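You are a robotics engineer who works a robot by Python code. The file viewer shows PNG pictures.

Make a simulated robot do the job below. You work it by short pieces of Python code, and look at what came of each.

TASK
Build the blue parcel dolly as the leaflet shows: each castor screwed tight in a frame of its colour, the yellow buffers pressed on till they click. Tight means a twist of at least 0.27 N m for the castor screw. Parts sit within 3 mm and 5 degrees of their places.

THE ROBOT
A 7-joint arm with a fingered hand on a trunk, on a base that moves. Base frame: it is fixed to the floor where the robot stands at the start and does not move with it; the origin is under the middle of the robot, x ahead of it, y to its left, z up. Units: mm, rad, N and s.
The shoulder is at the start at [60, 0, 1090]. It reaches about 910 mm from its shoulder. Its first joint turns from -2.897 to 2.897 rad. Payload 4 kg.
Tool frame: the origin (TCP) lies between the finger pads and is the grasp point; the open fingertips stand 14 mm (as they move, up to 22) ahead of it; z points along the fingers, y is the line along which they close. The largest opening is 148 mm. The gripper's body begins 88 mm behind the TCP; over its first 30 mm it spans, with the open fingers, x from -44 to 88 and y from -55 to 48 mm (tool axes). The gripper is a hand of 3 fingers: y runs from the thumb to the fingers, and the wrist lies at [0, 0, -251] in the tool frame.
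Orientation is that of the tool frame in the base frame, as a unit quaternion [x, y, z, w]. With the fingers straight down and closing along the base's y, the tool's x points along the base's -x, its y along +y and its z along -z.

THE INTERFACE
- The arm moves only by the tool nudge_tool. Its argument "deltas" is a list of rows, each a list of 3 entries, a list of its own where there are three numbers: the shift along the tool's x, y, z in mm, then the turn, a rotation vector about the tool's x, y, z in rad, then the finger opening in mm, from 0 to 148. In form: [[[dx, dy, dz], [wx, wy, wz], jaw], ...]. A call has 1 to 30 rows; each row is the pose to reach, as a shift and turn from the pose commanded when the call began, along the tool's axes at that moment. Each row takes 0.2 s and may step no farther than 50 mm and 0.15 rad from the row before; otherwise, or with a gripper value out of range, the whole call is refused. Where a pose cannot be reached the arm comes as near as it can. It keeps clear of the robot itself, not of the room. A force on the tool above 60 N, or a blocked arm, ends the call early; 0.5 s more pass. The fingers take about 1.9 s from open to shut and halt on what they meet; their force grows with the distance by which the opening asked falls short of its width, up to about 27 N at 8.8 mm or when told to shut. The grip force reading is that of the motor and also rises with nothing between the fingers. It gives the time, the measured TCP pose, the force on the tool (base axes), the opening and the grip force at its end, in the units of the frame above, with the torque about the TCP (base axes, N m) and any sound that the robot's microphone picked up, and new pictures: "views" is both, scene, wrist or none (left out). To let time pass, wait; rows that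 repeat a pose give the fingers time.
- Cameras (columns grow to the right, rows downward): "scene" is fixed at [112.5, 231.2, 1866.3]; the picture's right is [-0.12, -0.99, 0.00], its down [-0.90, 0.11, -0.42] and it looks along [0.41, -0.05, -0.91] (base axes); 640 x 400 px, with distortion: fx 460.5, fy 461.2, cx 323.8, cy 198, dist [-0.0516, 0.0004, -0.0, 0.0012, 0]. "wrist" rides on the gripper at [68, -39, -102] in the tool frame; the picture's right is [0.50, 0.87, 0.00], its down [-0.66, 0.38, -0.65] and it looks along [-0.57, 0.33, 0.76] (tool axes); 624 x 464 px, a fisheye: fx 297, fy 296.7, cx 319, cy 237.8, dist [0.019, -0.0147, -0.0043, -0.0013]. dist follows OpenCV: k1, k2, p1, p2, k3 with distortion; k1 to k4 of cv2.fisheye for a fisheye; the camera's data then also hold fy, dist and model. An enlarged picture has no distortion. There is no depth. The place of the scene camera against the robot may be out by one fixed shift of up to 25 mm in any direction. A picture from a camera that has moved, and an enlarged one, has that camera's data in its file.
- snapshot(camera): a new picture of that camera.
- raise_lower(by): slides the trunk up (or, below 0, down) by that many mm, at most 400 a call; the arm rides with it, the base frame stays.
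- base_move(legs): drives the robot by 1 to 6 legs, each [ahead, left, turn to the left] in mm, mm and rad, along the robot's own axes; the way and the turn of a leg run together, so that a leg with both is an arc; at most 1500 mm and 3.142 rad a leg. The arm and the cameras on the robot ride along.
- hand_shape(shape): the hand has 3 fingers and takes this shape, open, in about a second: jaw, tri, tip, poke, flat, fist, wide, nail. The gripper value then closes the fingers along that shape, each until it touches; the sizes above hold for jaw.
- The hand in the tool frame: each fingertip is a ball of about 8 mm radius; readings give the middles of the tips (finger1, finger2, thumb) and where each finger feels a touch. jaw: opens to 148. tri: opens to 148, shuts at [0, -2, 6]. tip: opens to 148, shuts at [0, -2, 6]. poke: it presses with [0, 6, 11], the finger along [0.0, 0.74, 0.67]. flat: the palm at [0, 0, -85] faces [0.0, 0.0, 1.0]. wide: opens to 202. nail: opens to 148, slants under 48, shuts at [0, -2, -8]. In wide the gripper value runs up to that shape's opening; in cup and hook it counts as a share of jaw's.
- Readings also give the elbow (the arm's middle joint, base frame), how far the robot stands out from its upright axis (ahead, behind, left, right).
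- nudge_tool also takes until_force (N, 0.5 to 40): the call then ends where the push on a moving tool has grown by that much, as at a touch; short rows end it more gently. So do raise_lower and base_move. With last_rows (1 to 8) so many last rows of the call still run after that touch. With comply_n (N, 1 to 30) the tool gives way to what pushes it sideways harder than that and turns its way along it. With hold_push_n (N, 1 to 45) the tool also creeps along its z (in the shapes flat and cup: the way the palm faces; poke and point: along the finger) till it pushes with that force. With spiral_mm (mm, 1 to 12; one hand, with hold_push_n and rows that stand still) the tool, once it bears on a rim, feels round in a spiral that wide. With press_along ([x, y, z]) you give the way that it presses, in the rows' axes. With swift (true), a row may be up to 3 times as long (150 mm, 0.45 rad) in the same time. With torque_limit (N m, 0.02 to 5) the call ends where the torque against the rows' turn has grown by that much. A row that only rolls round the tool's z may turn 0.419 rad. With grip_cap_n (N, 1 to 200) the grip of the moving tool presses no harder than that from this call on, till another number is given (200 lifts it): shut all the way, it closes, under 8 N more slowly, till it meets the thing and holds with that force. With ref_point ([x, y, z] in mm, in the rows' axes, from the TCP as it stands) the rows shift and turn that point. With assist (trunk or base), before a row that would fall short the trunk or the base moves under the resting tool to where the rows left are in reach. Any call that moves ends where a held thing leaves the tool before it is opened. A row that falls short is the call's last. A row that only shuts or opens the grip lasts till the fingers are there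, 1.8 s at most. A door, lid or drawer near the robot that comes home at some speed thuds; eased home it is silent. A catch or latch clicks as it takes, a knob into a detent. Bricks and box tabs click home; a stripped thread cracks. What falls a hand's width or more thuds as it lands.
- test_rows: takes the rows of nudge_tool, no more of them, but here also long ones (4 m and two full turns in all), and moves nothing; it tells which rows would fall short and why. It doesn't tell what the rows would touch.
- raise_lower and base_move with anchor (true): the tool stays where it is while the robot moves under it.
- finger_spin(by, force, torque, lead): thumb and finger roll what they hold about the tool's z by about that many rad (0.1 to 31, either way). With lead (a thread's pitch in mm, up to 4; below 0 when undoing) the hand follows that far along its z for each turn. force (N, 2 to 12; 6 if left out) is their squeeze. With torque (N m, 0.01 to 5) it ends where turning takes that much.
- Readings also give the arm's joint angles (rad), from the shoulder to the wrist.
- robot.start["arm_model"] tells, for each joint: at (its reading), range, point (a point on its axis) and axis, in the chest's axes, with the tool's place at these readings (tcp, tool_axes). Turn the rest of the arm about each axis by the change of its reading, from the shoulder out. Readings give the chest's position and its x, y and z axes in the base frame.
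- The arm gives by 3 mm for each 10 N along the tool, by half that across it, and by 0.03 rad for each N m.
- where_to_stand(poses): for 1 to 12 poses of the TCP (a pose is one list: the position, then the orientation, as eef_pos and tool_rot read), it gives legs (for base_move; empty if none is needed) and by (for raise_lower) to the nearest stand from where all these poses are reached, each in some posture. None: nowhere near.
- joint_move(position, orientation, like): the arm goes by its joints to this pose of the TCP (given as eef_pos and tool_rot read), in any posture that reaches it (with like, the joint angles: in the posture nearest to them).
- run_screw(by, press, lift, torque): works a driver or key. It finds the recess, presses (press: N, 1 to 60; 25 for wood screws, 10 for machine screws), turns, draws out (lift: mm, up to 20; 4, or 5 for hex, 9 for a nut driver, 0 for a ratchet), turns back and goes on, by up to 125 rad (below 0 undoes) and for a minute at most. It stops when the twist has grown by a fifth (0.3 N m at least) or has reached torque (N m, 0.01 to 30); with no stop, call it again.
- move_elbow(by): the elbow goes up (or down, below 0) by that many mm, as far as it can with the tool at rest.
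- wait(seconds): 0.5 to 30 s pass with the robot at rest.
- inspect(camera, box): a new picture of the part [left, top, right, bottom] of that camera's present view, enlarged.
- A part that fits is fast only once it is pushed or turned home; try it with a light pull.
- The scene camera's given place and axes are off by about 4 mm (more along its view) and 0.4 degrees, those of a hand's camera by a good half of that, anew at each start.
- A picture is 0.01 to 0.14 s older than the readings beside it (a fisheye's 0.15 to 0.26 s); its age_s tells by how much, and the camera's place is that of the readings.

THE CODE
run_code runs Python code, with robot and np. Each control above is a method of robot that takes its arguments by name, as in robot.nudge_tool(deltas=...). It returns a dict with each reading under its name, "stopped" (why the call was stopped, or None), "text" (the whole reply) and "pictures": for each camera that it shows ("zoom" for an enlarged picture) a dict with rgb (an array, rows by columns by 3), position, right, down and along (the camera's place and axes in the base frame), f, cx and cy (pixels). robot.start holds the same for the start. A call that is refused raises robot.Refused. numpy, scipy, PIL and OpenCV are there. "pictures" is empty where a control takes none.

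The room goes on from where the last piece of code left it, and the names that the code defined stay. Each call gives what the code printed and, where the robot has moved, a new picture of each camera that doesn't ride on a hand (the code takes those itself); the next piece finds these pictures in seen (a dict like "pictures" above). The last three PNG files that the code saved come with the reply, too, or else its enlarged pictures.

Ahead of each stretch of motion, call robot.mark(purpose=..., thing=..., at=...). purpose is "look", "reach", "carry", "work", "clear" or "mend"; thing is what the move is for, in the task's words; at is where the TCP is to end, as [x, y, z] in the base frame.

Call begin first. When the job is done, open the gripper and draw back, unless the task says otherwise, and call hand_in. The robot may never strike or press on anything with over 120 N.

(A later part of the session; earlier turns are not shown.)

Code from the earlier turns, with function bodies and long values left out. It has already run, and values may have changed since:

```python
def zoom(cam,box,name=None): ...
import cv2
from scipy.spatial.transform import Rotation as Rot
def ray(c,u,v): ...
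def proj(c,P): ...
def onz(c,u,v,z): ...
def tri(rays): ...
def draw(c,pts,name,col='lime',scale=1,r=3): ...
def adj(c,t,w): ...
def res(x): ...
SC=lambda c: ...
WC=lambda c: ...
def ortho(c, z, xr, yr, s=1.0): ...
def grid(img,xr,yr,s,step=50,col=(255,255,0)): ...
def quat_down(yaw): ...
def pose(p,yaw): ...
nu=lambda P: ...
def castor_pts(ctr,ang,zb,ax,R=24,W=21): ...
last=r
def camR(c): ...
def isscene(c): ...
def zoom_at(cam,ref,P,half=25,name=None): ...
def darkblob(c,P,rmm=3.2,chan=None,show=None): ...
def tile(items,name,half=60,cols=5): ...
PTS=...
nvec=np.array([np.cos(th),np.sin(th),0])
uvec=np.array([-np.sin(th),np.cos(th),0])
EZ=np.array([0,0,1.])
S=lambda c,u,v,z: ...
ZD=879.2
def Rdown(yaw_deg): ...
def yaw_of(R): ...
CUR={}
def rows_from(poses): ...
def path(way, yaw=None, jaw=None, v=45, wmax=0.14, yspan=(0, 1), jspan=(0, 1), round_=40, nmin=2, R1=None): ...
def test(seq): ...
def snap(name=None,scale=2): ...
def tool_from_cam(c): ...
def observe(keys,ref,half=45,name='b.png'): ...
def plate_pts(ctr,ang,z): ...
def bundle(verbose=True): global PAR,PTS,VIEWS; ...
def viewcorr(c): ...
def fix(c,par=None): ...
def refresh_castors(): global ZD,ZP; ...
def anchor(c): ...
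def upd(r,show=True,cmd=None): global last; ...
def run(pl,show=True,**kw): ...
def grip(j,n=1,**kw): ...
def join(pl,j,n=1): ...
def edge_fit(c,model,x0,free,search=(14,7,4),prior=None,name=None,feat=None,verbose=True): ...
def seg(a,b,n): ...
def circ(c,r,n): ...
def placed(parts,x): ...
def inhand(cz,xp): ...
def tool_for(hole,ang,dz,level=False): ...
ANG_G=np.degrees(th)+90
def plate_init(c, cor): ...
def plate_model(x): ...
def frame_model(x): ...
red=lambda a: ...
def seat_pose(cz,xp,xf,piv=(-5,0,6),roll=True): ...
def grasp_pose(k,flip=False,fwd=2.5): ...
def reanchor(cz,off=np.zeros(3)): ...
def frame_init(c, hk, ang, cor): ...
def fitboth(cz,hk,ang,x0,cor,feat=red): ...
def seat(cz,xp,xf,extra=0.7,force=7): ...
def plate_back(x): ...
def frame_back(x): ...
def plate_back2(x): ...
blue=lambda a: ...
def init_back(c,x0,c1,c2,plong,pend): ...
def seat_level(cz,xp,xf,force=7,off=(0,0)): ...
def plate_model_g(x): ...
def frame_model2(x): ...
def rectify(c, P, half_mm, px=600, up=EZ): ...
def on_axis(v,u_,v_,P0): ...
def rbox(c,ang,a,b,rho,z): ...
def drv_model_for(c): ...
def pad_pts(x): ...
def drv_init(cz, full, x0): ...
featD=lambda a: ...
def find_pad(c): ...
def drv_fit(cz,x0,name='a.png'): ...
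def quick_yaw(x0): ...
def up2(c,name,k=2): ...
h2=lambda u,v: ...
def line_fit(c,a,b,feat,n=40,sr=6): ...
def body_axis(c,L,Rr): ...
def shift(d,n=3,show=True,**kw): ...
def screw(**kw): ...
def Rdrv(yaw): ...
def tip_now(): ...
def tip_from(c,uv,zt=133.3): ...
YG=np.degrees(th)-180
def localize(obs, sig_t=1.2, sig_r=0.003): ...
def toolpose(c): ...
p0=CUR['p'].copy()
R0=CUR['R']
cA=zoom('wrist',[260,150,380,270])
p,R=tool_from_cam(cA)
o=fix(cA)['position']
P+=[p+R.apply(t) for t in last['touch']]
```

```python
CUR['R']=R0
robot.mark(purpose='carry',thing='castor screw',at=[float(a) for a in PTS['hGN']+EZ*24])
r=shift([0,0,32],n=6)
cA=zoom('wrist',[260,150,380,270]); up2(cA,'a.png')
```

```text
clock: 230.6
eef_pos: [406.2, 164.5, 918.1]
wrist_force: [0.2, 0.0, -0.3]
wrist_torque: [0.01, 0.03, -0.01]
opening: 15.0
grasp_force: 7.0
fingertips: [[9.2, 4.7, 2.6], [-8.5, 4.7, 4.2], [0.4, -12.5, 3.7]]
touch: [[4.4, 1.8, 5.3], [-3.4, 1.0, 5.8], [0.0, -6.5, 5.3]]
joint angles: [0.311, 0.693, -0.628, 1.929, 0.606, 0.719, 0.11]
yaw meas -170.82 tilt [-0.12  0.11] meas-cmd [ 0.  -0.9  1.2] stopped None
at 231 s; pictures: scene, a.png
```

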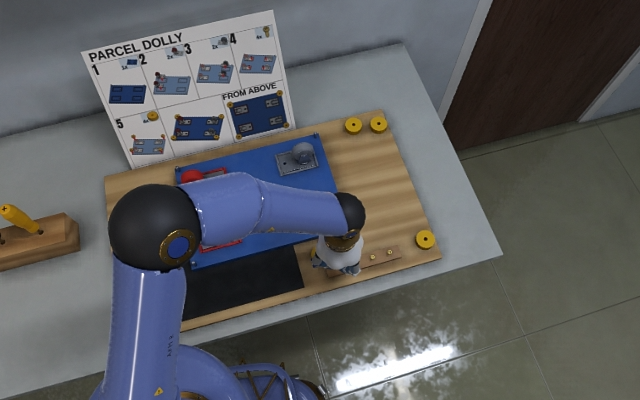

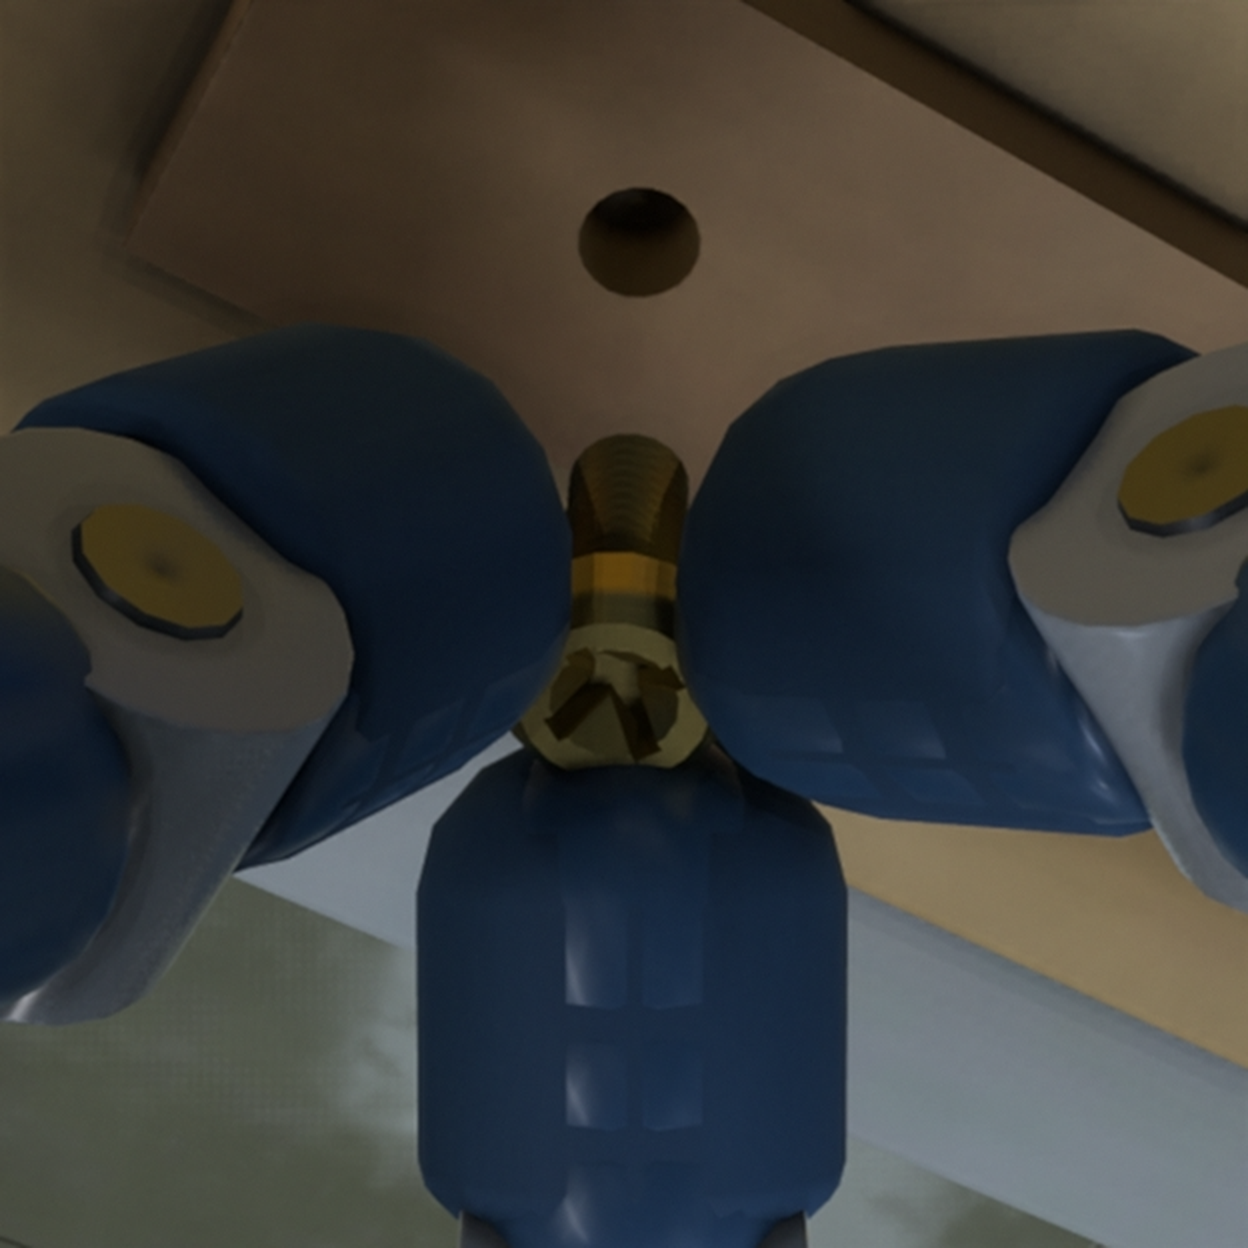

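```python
def in_tool(c,uv,zt):
    return tip_from(c,uv,zt)[0]
Hd=in_tool(cA,h2(614,696),8.0); print('head',Hd)
for L in (16,17,18,19,20): print(L,in_tool(cA,h2(628,484),8.0+L))
p,R=tool_from_cam(cA); print(p,'strip hole',[S(cA,*h2(639,242),z) for z in (866,868)])
print('width',np.linalg.norm(in_tool(cA,h2(568,495),26)-in_tool(cA,h2(689,495),26)))
ST=in_tool(cA,h2(628,484),26.0)
reanchor(cA)
g=np.r_[PTS['hGN'][:2],ZD+3+7]-Rdown(YG).apply(ST); print(g)
pl=path([np.r_[CUR['p'][:2],930]+[0,0,0],nvec*520+uvec*165+EZ*935,g+EZ*14,g],yaw=YG,round_=30,v=30)
print(np.array([nu(q[0]) for q in pl[0]]))
```

```text
head [-1.43 -0.82  8.  ]
16 [-0.01 -0.84 24.  ]
17 [-0.56 -0.52 25.  ]
18 [-1.1 -0.2 26. ]
19 [-1.65  0.13 27.  ]
20 [-2.2   0.45 28.  ]
[406.97 163.71 917.8 ] strip hole [array([405.97, 163.09, 866.  ]), array([406.79, 163.78, 868.  ])]
width 6.127152092553659
[539.85 234.32 915.65]
[[429.29 100.47 925.7 ]
 [448.74 114.31 931.11]
 [471.43 130.45 932.38]
 [494.12 146.59 933.6 ]
 [519.14 158.35 934.02]
 [546.48 156.11 932.11]
 [568.1  148.85 924.03]
 [569.5  148.38 915.65]]
at 231 s; pictures: none, as the robot has not moved
```

```python
r=run(pl)
cz=zoom('wrist',[260,130,380,250]); up2(cz,'a.png')
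w18=snap('b.png')
sz=zoom('scene',[280,190,340,235],'c.png')
```

```text
clock: 232.6
eef_pos: [539.9, 236.1, 913.2]
wrist_force: [-0.1, -0.1, -0.7]
wrist_torque: [0.05, -0.01, -0.01]
opening: 15.0
grasp_force: 7.2
fingertips: [[9.2, 4.7, 2.6], [-8.5, 4.7, 4.2], [0.4, -12.5, 3.7]]
touch: [[3.7, 1.8, 6.0], [-4.5, 1.1, 5.1], [0.7, -7.3, 4.8]]
joint angles: [0.086, 0.829, -0.604, 1.662, 0.597, 0.843, 0.475]
yaw meas -171.4 tilt [-0.02  0.23] meas-cmd [ 0.05  1.78 -2.45] stopped None
at 233 s; pictures: scene, a.png, b.png, c.png
```

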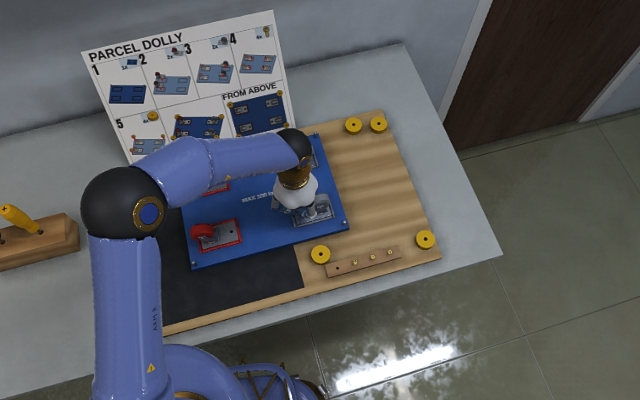

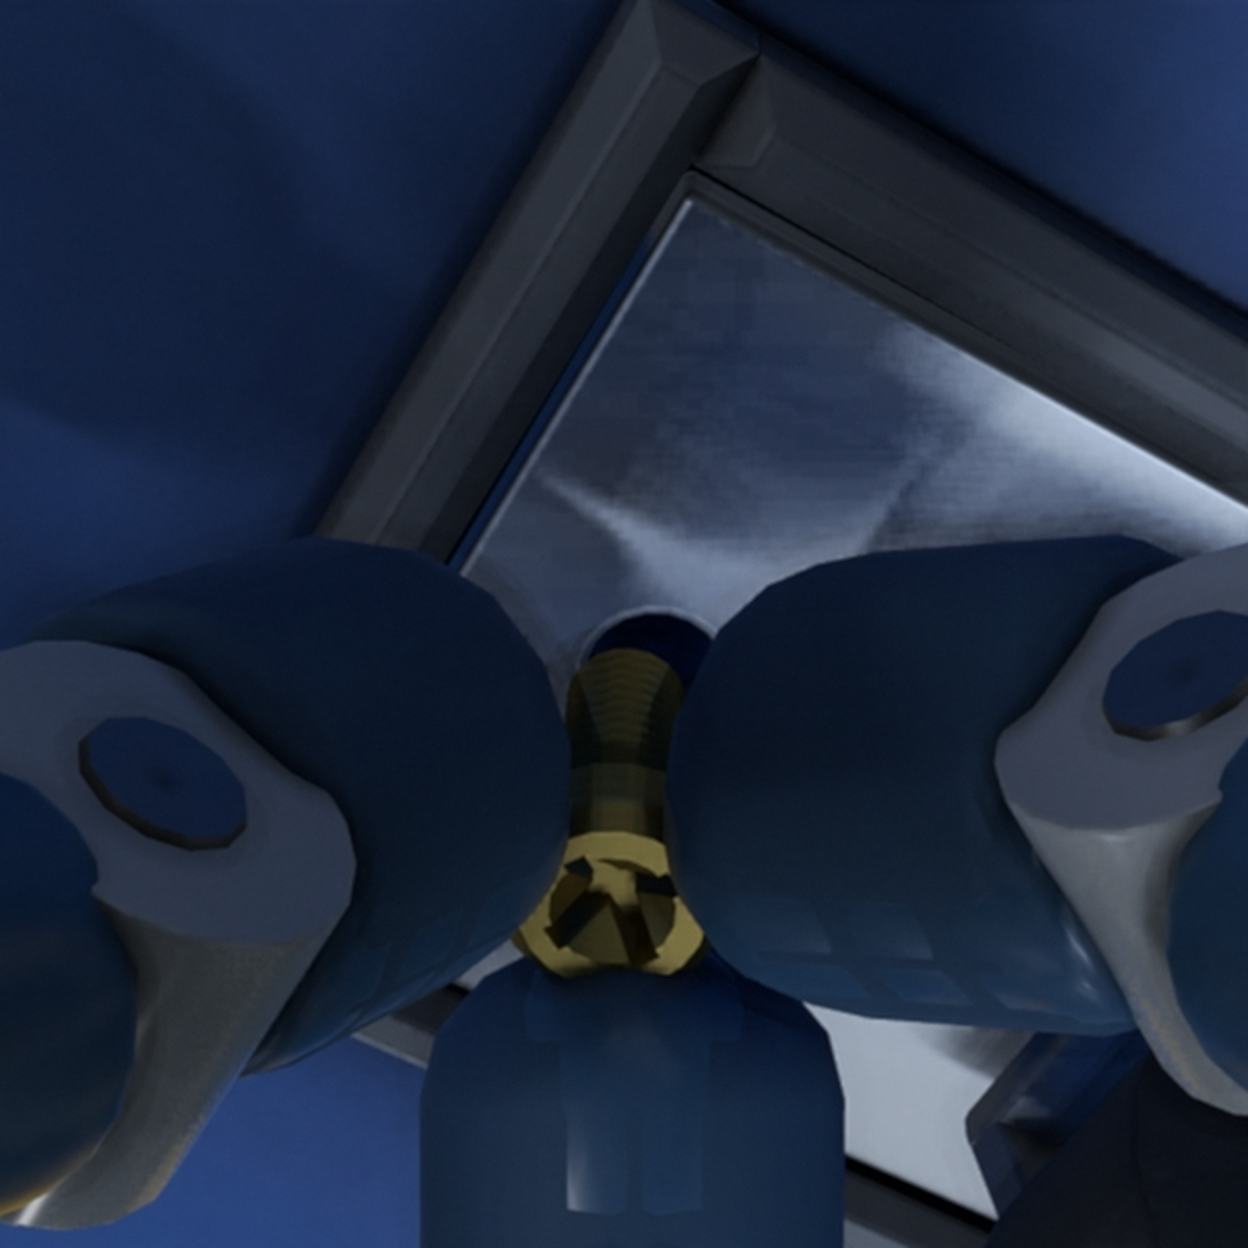

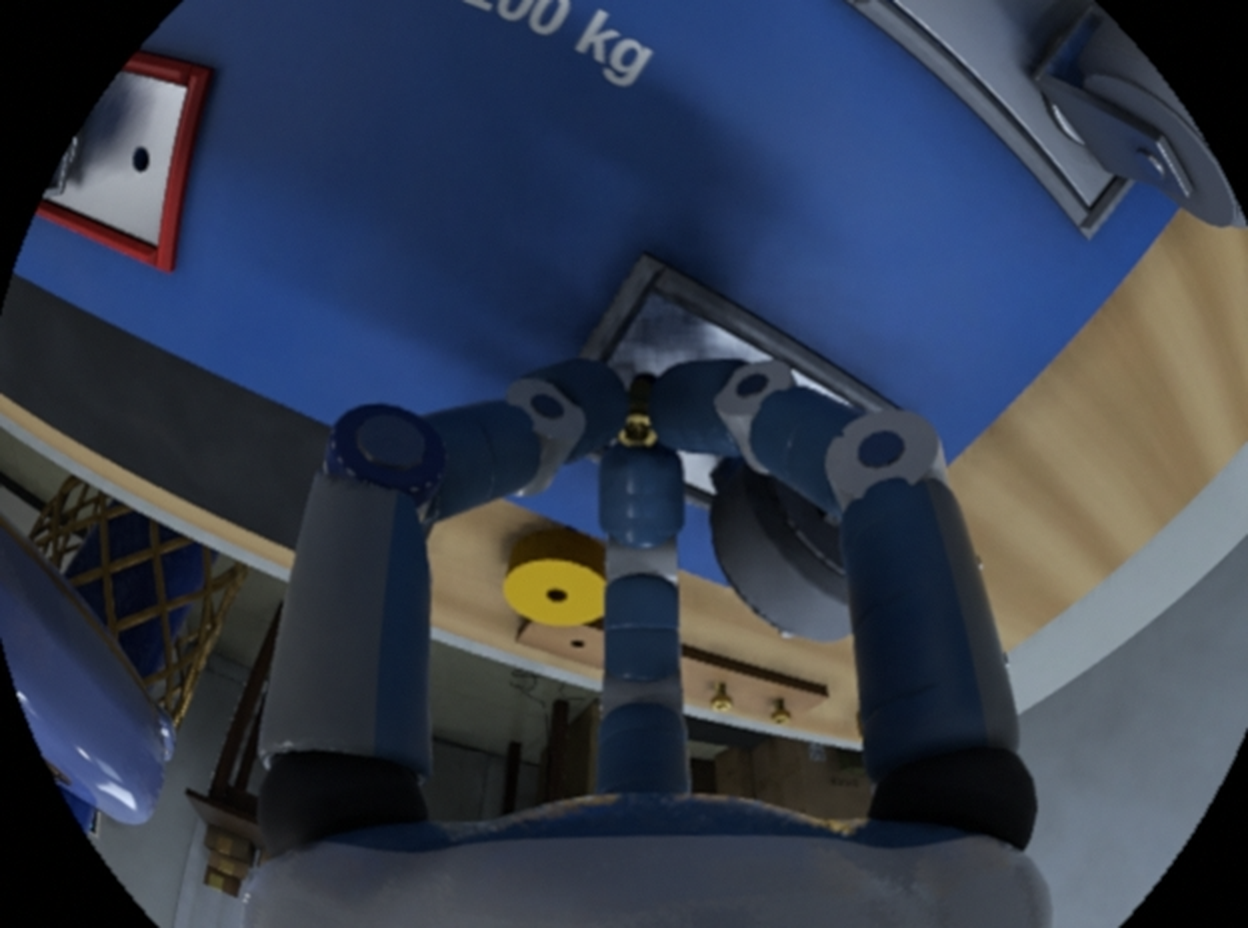

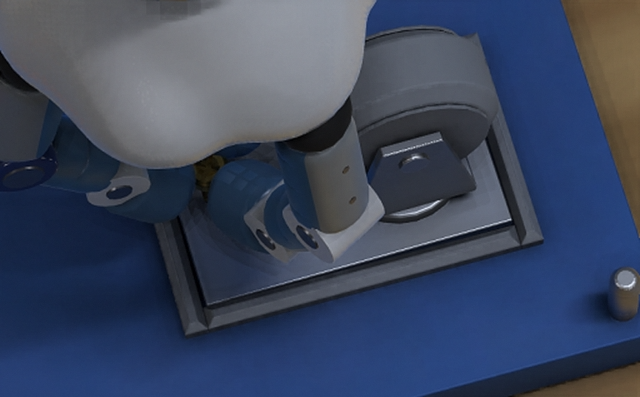

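```python
ALLOW=np.zeros((1248,1248),np.uint8)
for poly in ([(0,0),(1248,0),(1248,525),(1120,520),(850,535),(755,575),(712,628),(690,640),(590,645),(570,660),(525,595),(455,545),(320,525),(0,620)],
             [(850,1110),(960,1130),(990,1240),(850,1240)],[(445,980),(480,960),(480,985),(455,1005)]):
    cv2.fillPoly(ALLOW,[np.array(poly)],1)
def masked_model(c,full,x0,allow=ALLOW):
    P,T=full(x0); uv=(proj(fix(c),P)*2).round().astype(int); ok=(uv.min(1)>=6)&(uv.max(1)<1242); ok[ok]=allow[uv[ok,1],uv[ok,0]]>0
    return lambda x:tuple(a[ok] for a in full(x))
def plate_full(x):
    w,e,r=x[6:9]
    return placed([seg((e,-w,0),(e,w,0),60),seg((e,w,0),(-40,w,0),60),seg((e,-w,0),(-40,-w,0),60),circ((0,0,0),r,50)],x)
x0=np.r_[PTS['hGN']+EZ*3,ANG_G,0,0,23.83,11.8,3.86]
C0=S(cz,*h2(690,199),ZD+3); x0[:3]=C0-Rot.from_euler('z',ANG_G,degrees=True).apply([11.8,-23.83,0]); print(x0[:3]-PTS['hGN'])
xp=edge_fit(cz,masked_model(cz,plate_full,x0),x0,[0,1,2,3],search=(6,4,3),name='a.png',prior=[2,2,1.5,1,1,1,1,1,1])
st,Pt=tip_from(cz,h2(625,697),26.3); print(st,'hole-tip',xp[:3]-Pt,'hole vs map',xp[:3]-PTS['hGN'])
```

```text
[-0.41 -0.37  3.18]
fit n 94 of 94 med err px 0.24 [537.86 233.63 881.18  99.14   0.     0.    23.83  11.8    3.86]
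[-1.3  -0.22 26.3 ] hole-tip [-1.22 -2.77 -6.42] hole vs map [-0.87 -0.71  1.71]
at 233 s; pictures: a.png
```

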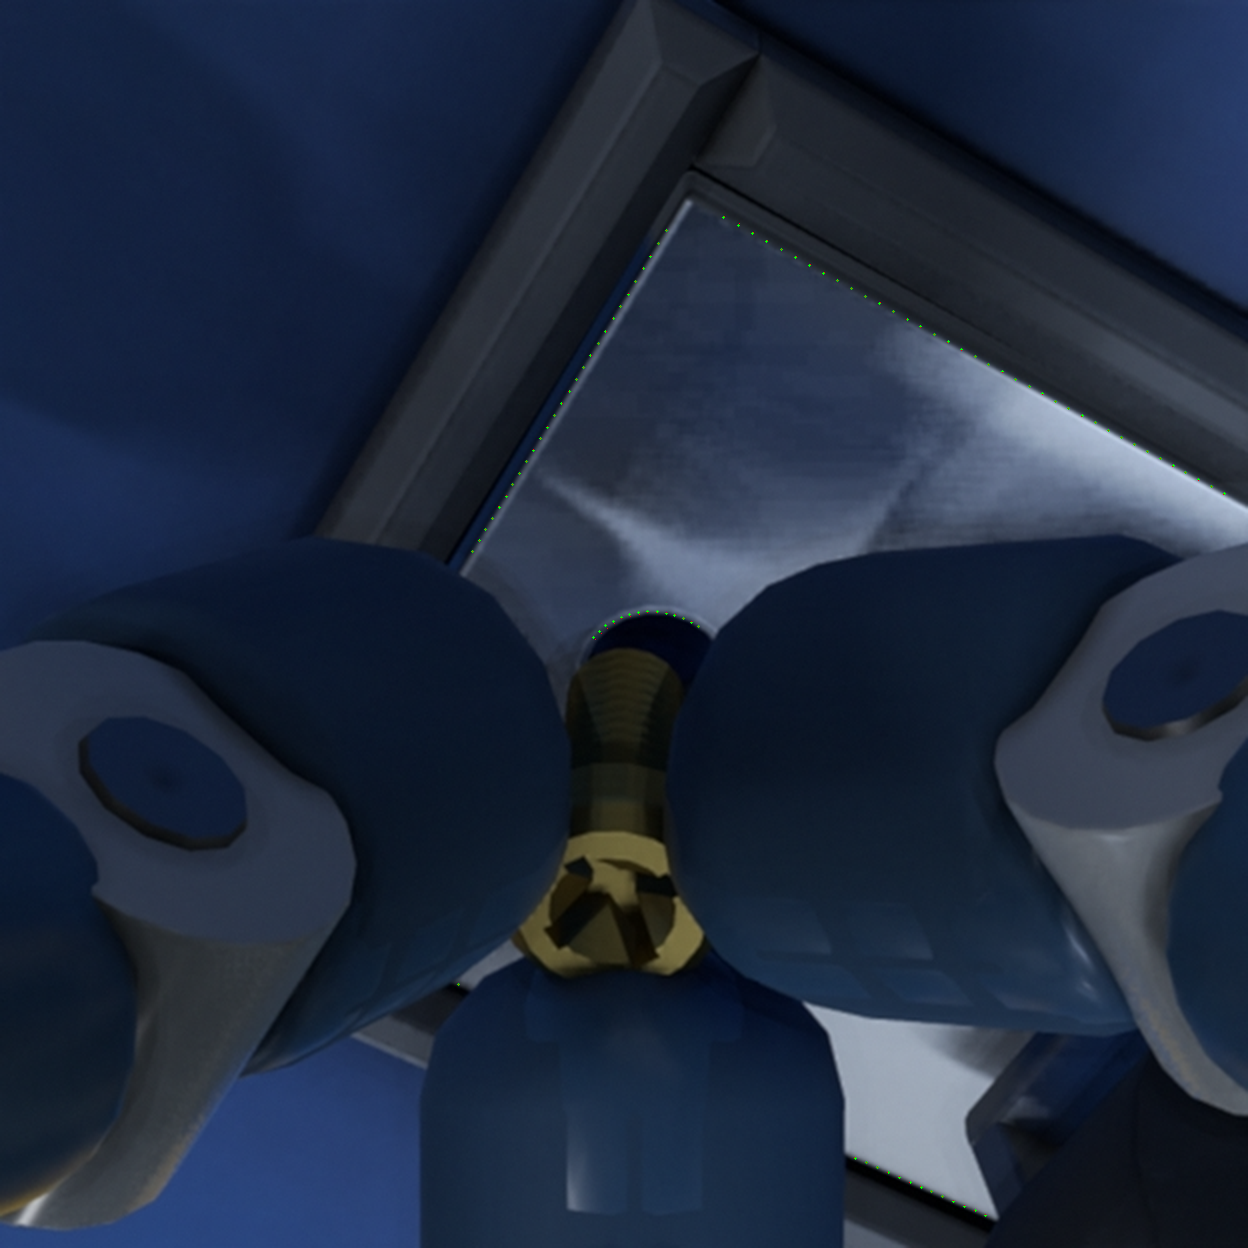

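```python
def look_hole(hk,ang,x0,tip_uv,zt,name='a.png'):
    cz=zoom('wrist',[260,130,380,250])
    x=edge_fit(cz,masked_model(cz,plate_full,x0),x0,[0,1,2,3],search=(16,8,4,3),name=name,prior=[2,2,1.5,0.5,1,1,1,1,1])
    st,Pt=tip_from(cz,h2(*tip_uv),zt); print('hole-tip',x[:3]-Pt); return cz,x,x[:3]-Pt
r=shift([-1.4,-2.6,-4.5],n=3)
cz,xp,d=look_hole('hGN',ANG_G,xp,(625,697),26.3)
```

```text
clock: 233.5
eef_pos: [538.6, 233.2, 909.4]
wrist_force: [-0.2, 0.0, -0.8]
wrist_torque: [-0.01, -0.03, -0.01]
opening: 15.0
grasp_force: 7.3
fingertips: [[9.2, 4.7, 2.6], [-8.5, 4.7, 4.2], [0.4, -12.5, 3.7]]
touch: [[3.6, 1.6, 5.4], [-3.8, 0.9, 5.2], [-0.1, -7.1, 5.1]]
joint angles: [0.094, 0.836, -0.599, 1.663, 0.602, 0.834, 0.464]
yaw meas -171.4 tilt [0.1  0.24] meas-cmd [ 0.15  1.48 -1.75] stopped None
fit n 95 of 95 med err px 0.23 [538.5  233.81 880.55  99.61   0.     0.    23.83  11.8    3.86]
hole-tip [ 0.57  0.87 -2.63]
at 234 s; pictures: scene, a.png
```

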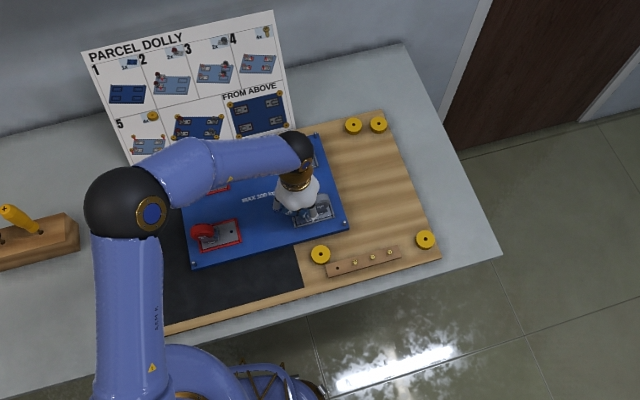

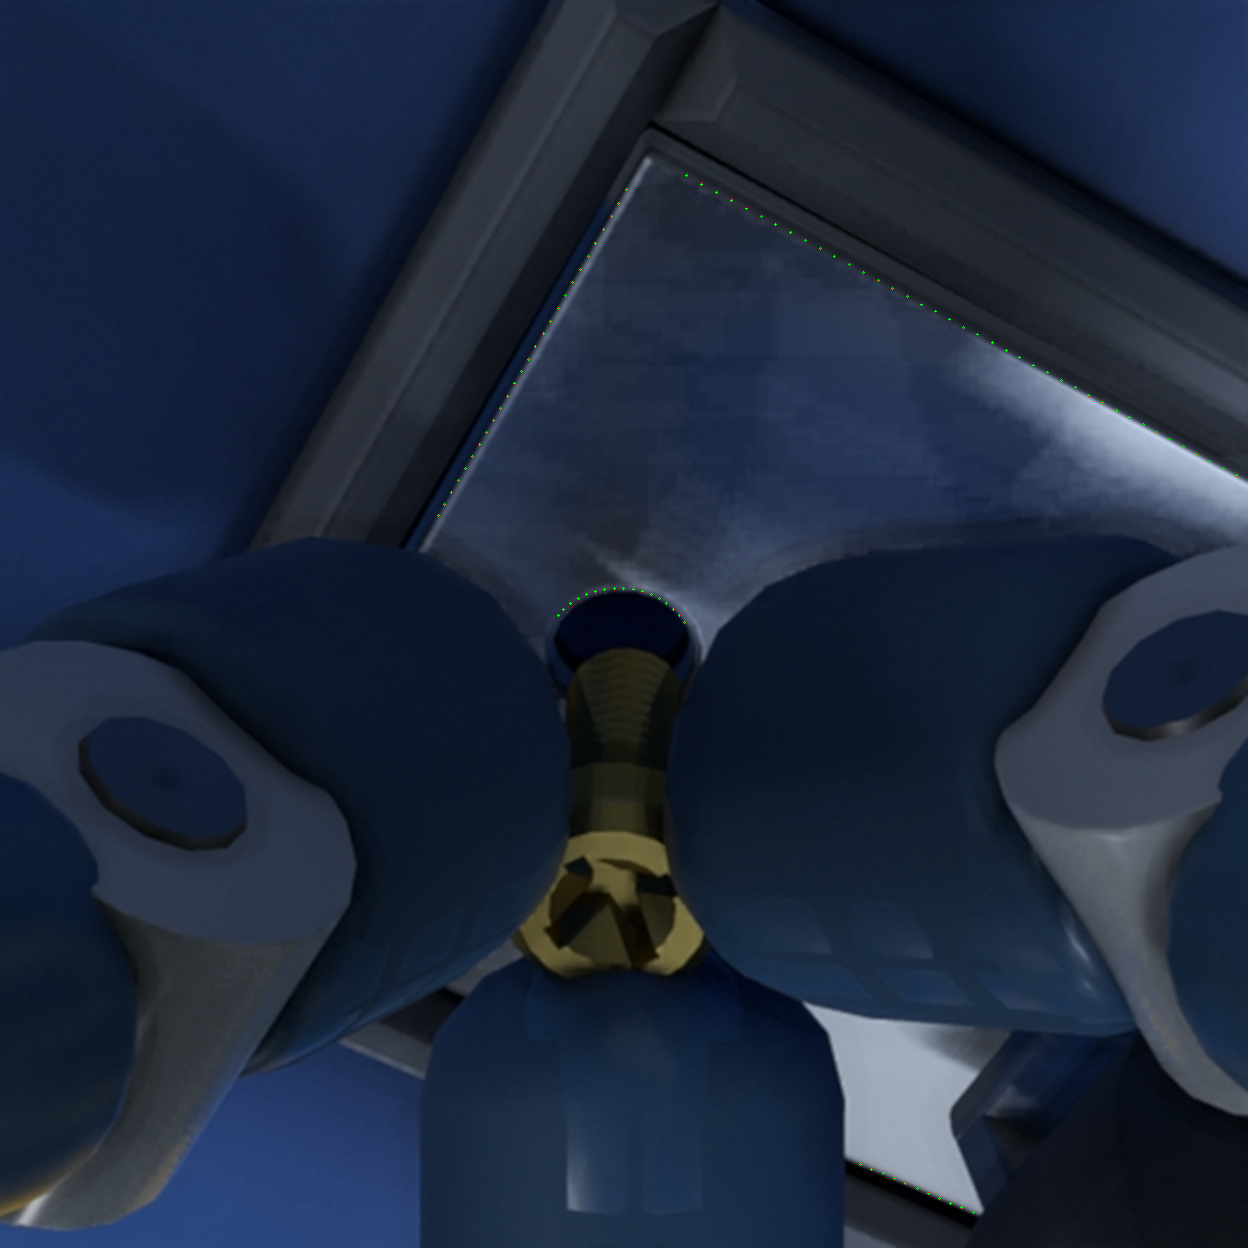

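```python
p0=CUR['p'].copy(); R0=CUR['R']; dd=np.array([0.35,0.55,0])
r=run(([(p0+dd-EZ*q,R0,0) for q in (1.5,3,4.5,6,7,8,9,10,11)],YG,0),until_force=2.5); CUR['R']=R0
cz,xq,d=look_hole('hGN',ANG_G,xp,(625,697),26.3)
```

```text
clock: 235.7
eef_pos: [538.5, 233.1, 898.8]
wrist_force: [0.0, 0.4, 0.1]
wrist_torque: [0.01, -0.02, 0.0]
opening: 15.0
grasp_force: 7.2
fingertips: [[9.2, 4.7, 2.6], [-8.5, 4.7, 4.2], [0.4, -12.5, 3.7]]
touch: [[4.0, 2.2, 5.6], [-3.7, 1.6, 5.1], [-0.2, -6.9, 5.3]]
joint angles: [0.103, 0.853, -0.585, 1.665, 0.614, 0.813, 0.456]
yaw meas -171.4 tilt [0.1  0.24] meas-cmd [-0.3   0.83 -1.35] stopped None
fit n 56 of 56 med err px 1.34 [538.06 234.39 880.53  97.6    0.     0.    23.83  11.8    3.86]
hole-tip [0.79 1.26 7.09]
at 236 s; pictures: scene, a.png
```

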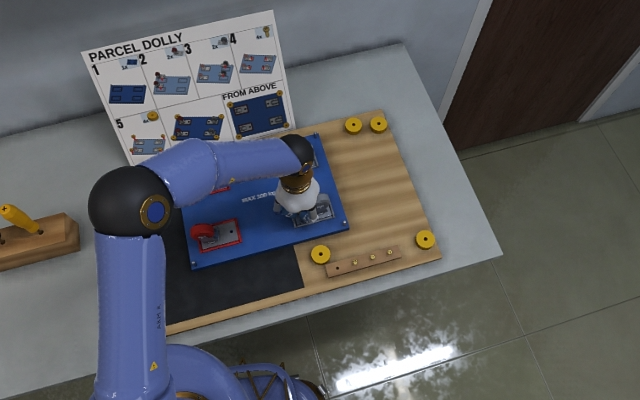

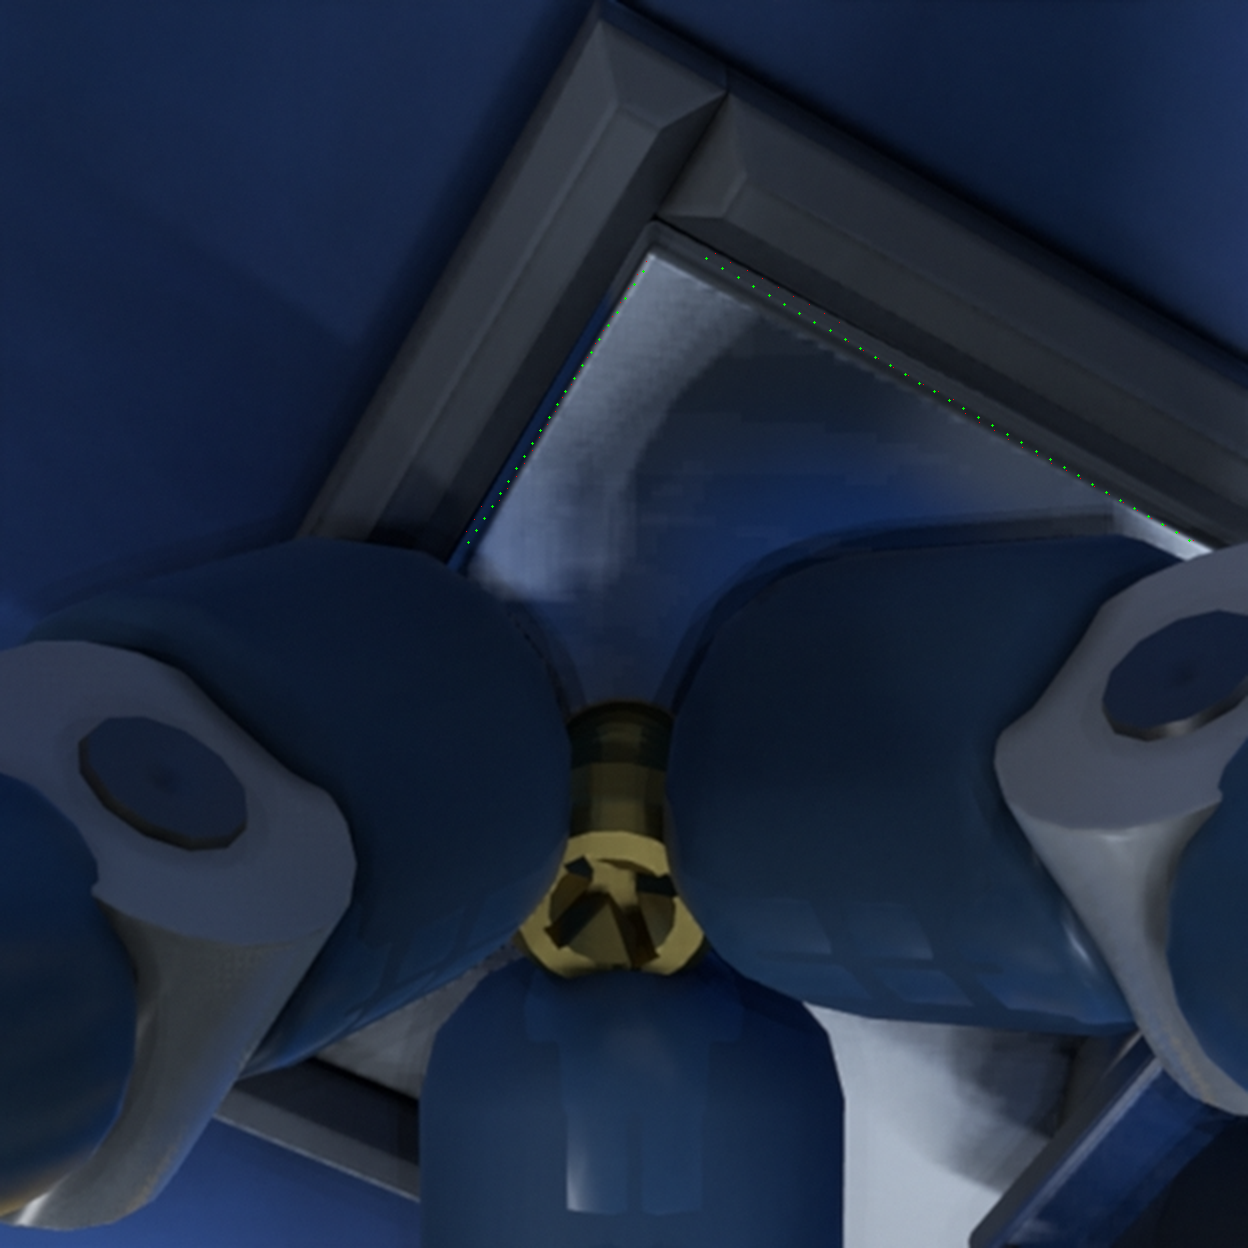

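```python
robot.mark(purpose='clear',thing='castor screw',at=[float(a) for a in CUR['p']+EZ*30])
p0=CUR['p'].copy(); R0=CUR['R']
r=run(([(p0,R0,24),(p0+EZ*3,R0,24),(p0+EZ*12,R0,24),(p0+EZ*22,R0,24),(p0+EZ*26,R0,24)],YG,24))
cz=zoom('wrist',[260,130,380,250]); up2(cz,'a.png')
sz=zoom('scene',[280,195,330,230]); up2(sz,'b.png')
```

```text
clock: 237.9
eef_pos: [537.9, 233.5, 925.8]
wrist_force: [0.2, 0.2, 0.0]
wrist_torque: [0.01, 0.0, -0.04]
opening: 25.3
grasp_force: 0.0
fingertips: [[17.3, 8.9, 4.9], [-16.7, 9.2, 6.3], [0.2, -20.1, 5.7]]
joint angles: [0.086, 0.805, -0.613, 1.663, 0.581, 0.862, 0.478]
yaw meas -171.4 tilt [0.1  0.24] meas-cmd [-0.9   1.23 -0.35] stopped None
at 238 s; pictures: scene, a.png, b.png
```

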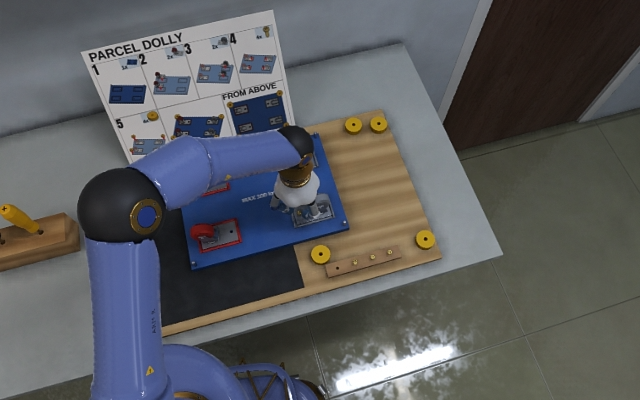

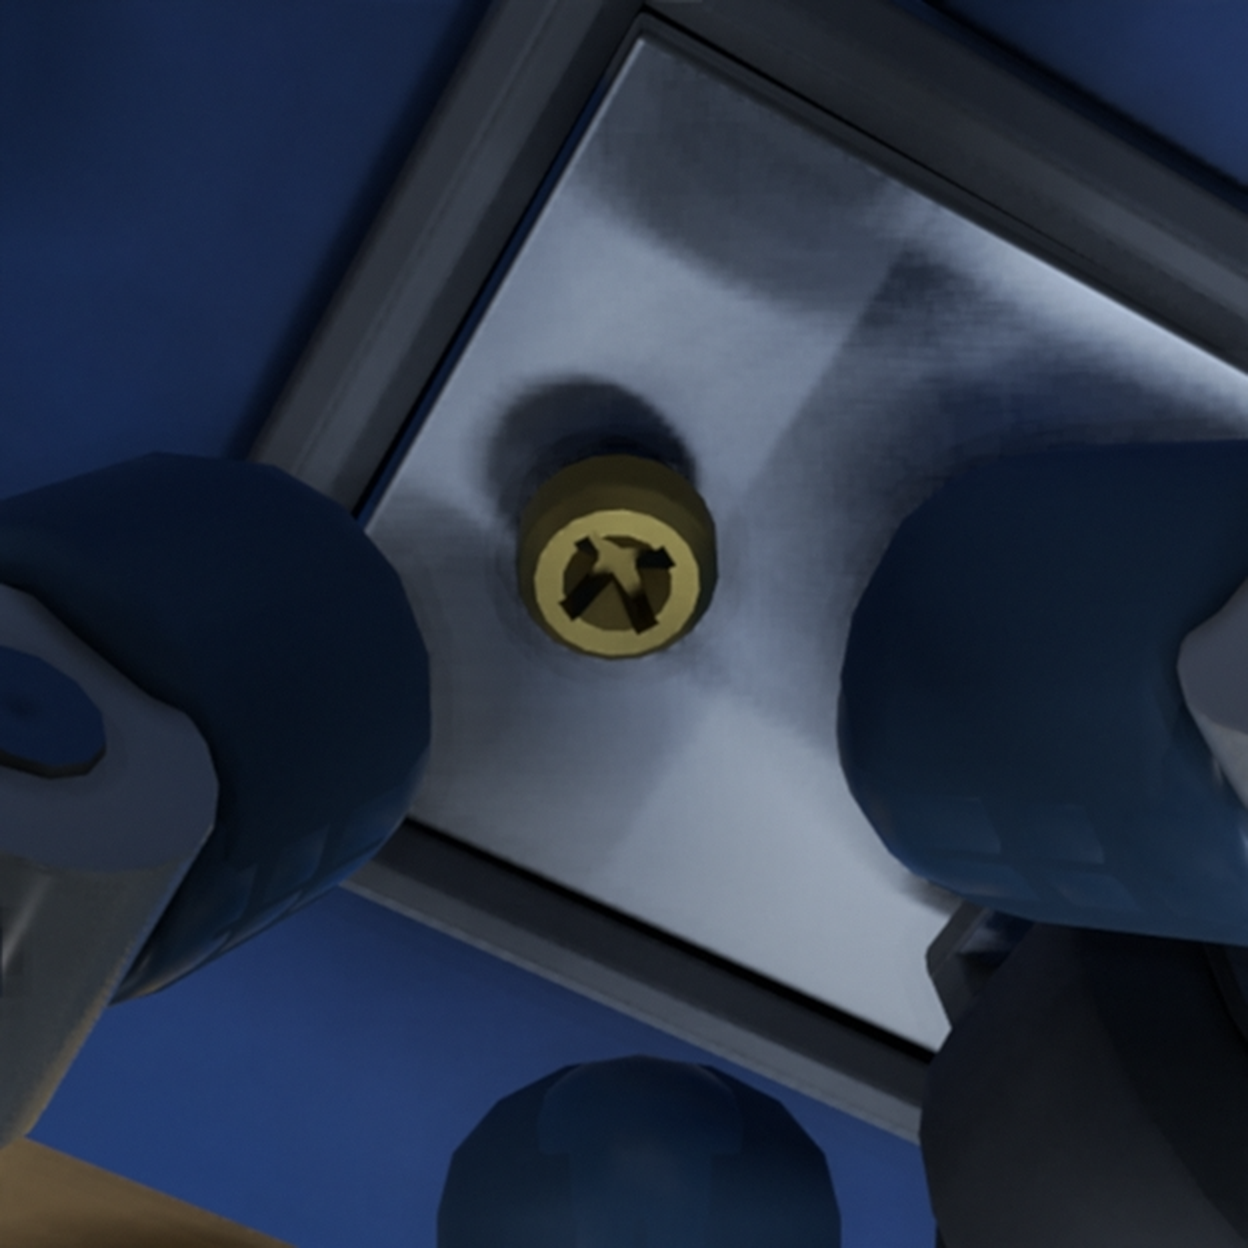

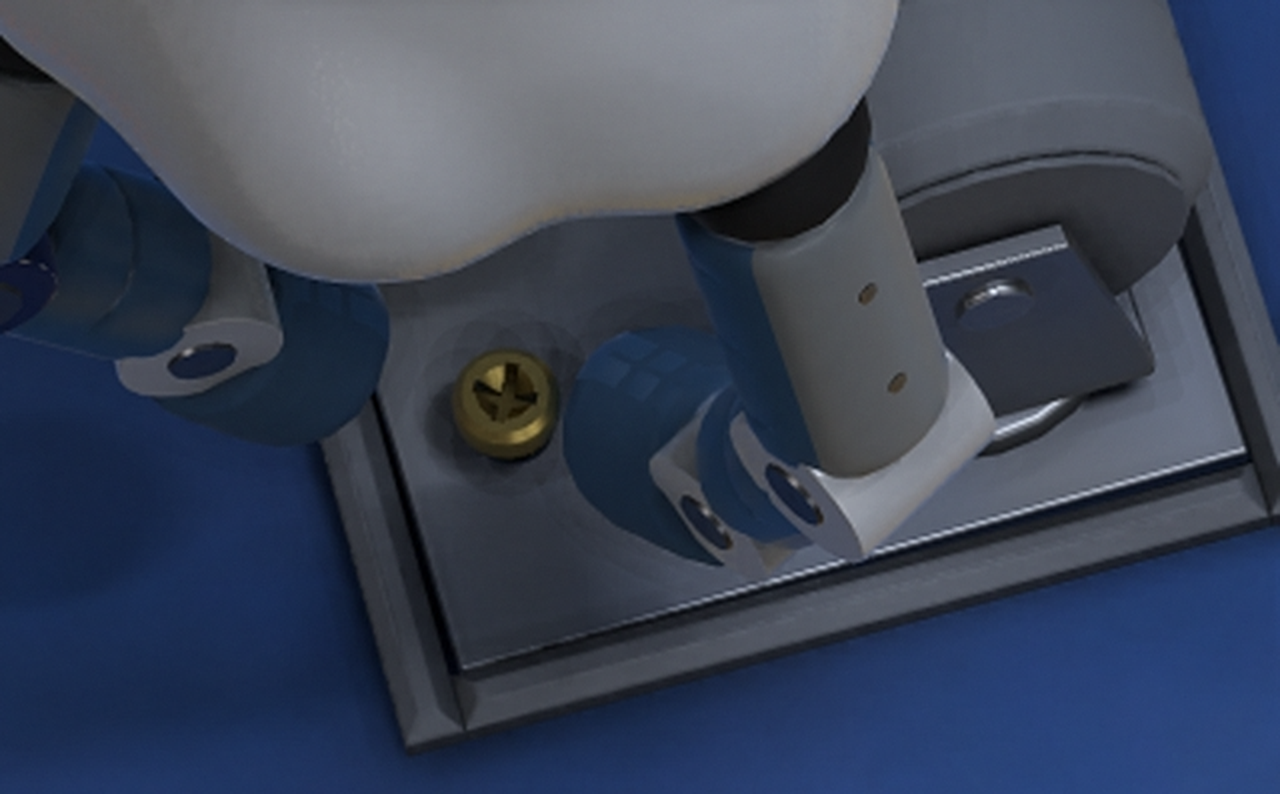

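```python
Ph,e=tri([ray(fix(cz),*h2(617,583)),ray(fix(sz),*h2(507,393))]); print('head',Ph,e,Ph-PTS['hGN'])
HEAD={'hGN':Ph}
def head_model(x): return placed([circ((0,0,0),x[6],40)],x)
def find_head(c,P,name='a.png'):
    cc=fix(c); g=c['rgb'].astype(float); u,v=proj(cc,P)[0]; sc_=np.linalg.norm(proj(cc,P+np.array(cc['right']))[0]-[u,v])
    yy,xx=np.mgrid[:g.shape[0],:g.shape[1]]
    m=((g[...,1]>1.55*g[...,2]+2)&(g[...,1]>0.8*g[...,0])&(np.hypot(xx-u,yy-v)<11*sc_)).astype(np.uint8)
    m=cv2.morphologyEx(m,cv2.MORPH_OPEN,np.ones((3,3),np.uint8)); m=cv2.morphologyEx(m,cv2.MORPH_CLOSE,np.ones((7,7),np.uint8))
    n,lab,stt,cen=cv2.connectedComponentsWithStats(m); i=1+np.argmax(stt[1:,4]); x_,y_,w_,h_=stt[i,:4]
    # the far rim of the flat top is the blob's lowest edge
    ub=x_+w_/2-.5; vb=y_+h_-1; q=onz(cc,ub,vb,P[2]); up=np.array(cc['position'])-q; up[2]=0; up/=np.linalg.norm(up)
    x=edge_fit(c,head_model,[*(q+up*4.6),0,0,0,4.3],[0,1,6],search=(5,3),name=name,prior=[1,1,1,1,1,1,.1])
    return x[:3]
ZS=879.3
def to_screw(k,yaw,via=()):
    g=np.r_[PTS[k][:2],885]
    robot.mark(purpose='reach',thing='castor screw',at=[float(a) for a in g])
    pl=path(list(via)+[g+EZ*45,g+EZ*17],yaw=yaw,jaw=24,round_=35,v=40,yspan=(0.1,0.9))
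    t=robot.test_rows(deltas=rows_from(pl[0][:30]))['text']
    assert t.startswith('every'),t
    r=run(pl)
    cz=zoom('wrist',[260,130,380,250]); Ps=find_head(cz,np.r_[PTS[k][:2],ZS]); p,R=tool_from_cam(cz)
    print('screw vs map',Ps-PTS[k],'hand',p,'screw-hand',Ps-p)
    return cz,Ps
cz,Ps=to_screw('scr3',YG,via=[CUR['p']+EZ*18,nvec*515+uvec*150+EZ*948])
```

```text
head [537.81 234.13 892.67] [0.03, 0.03] [-0.92 -0.21 13.2 ]
clock: 239.8
eef_pos: [411.4, 125.2, 902.7]
wrist_force: [0.5, -0.5, 0.2]
wrist_torque: [0.01, 0.02, -0.03]
opening: 25.3
grasp_force: 0.1
fingertips: [[16.7, 8.6, 6.7], [-16.7, 9.2, 6.3], [0.2, -20.1, 5.7]]
joint angles: [0.408, 0.792, -0.599, 1.792, 0.627, 0.757, 0.082]
yaw meas -171.4 tilt [0.1  0.24] meas-cmd [-1.19  0.95  0.7 ] stopped None
fit n 40 of 40 med err px 0.25 [412.19 124.22 879.3    0.     0.     0.     4.37]
screw vs map [-0.41 -0.03  1.26] hand [413.62 124.8  901.  ] screw-hand [ -1.43  -0.57 -21.7 ]
at 240 s; pictures: scene, a.png
```

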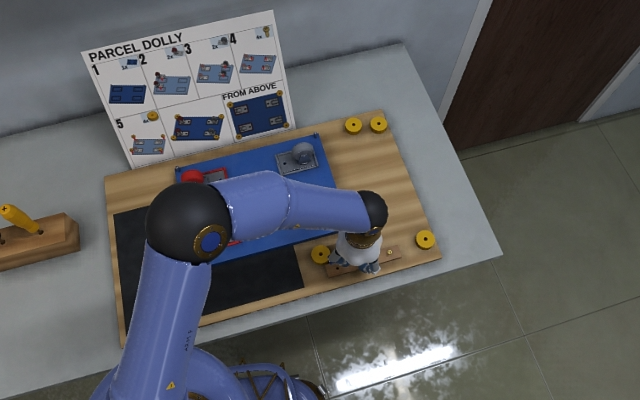

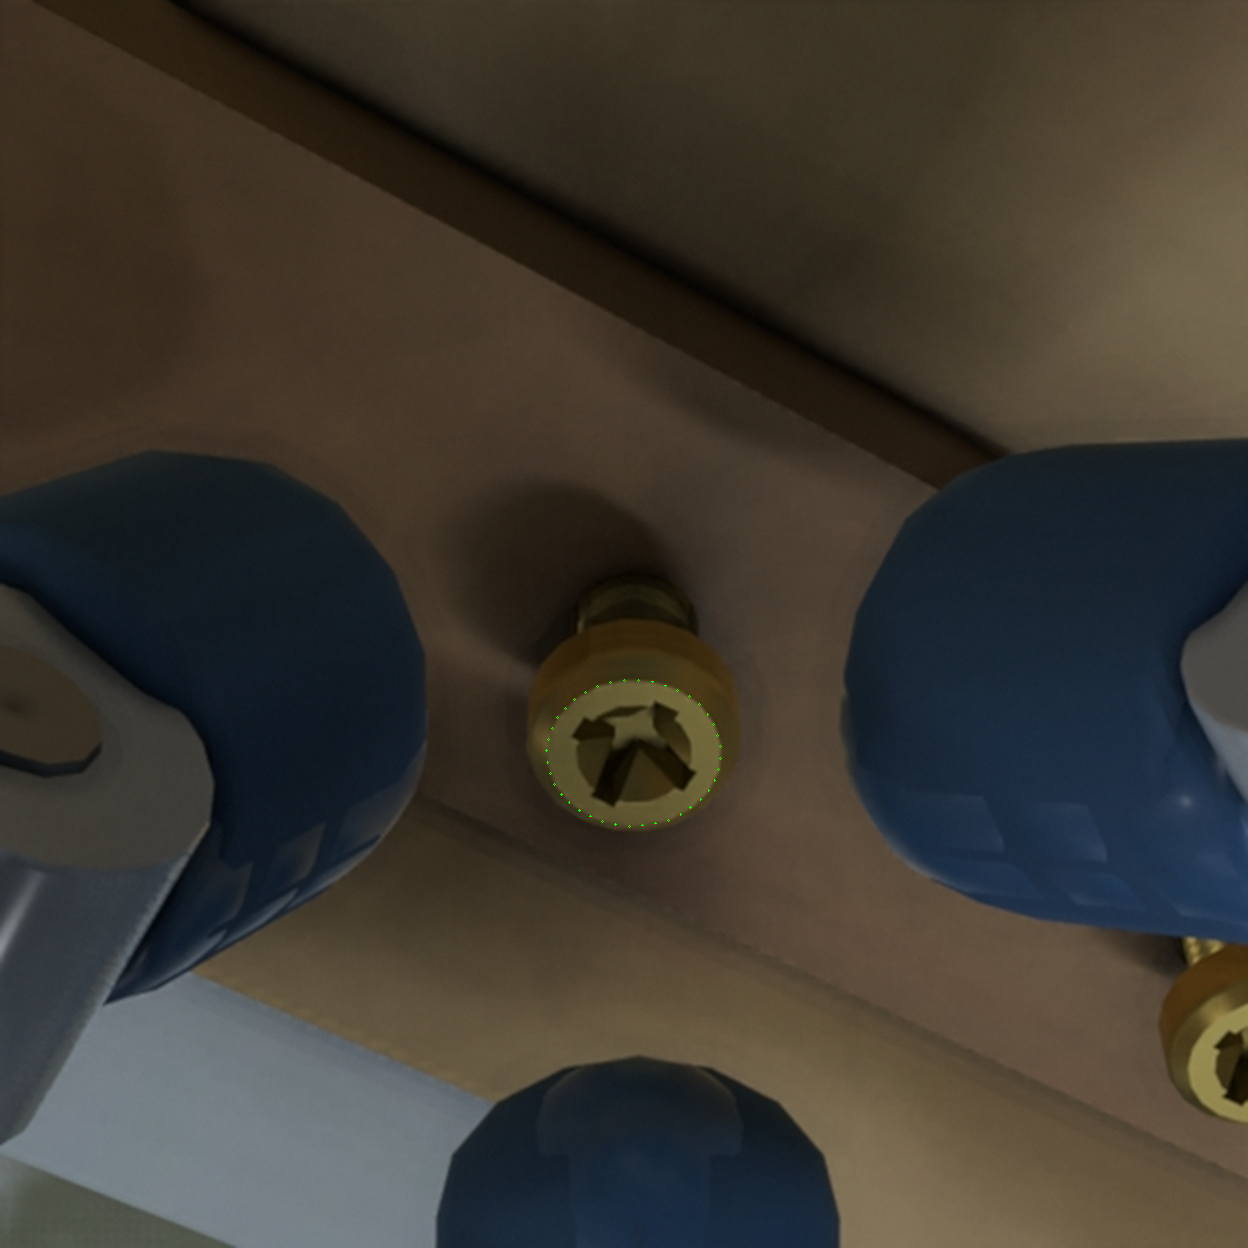

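```python
import inspect as _i
print(ST)
wv=snap('a.png')
cz=zoom('wrist',[260,130,380,250],'b.png')
```

```text
[-1.1 -0.2 26. ]
at 240 s; pictures: a.png, b.png
```

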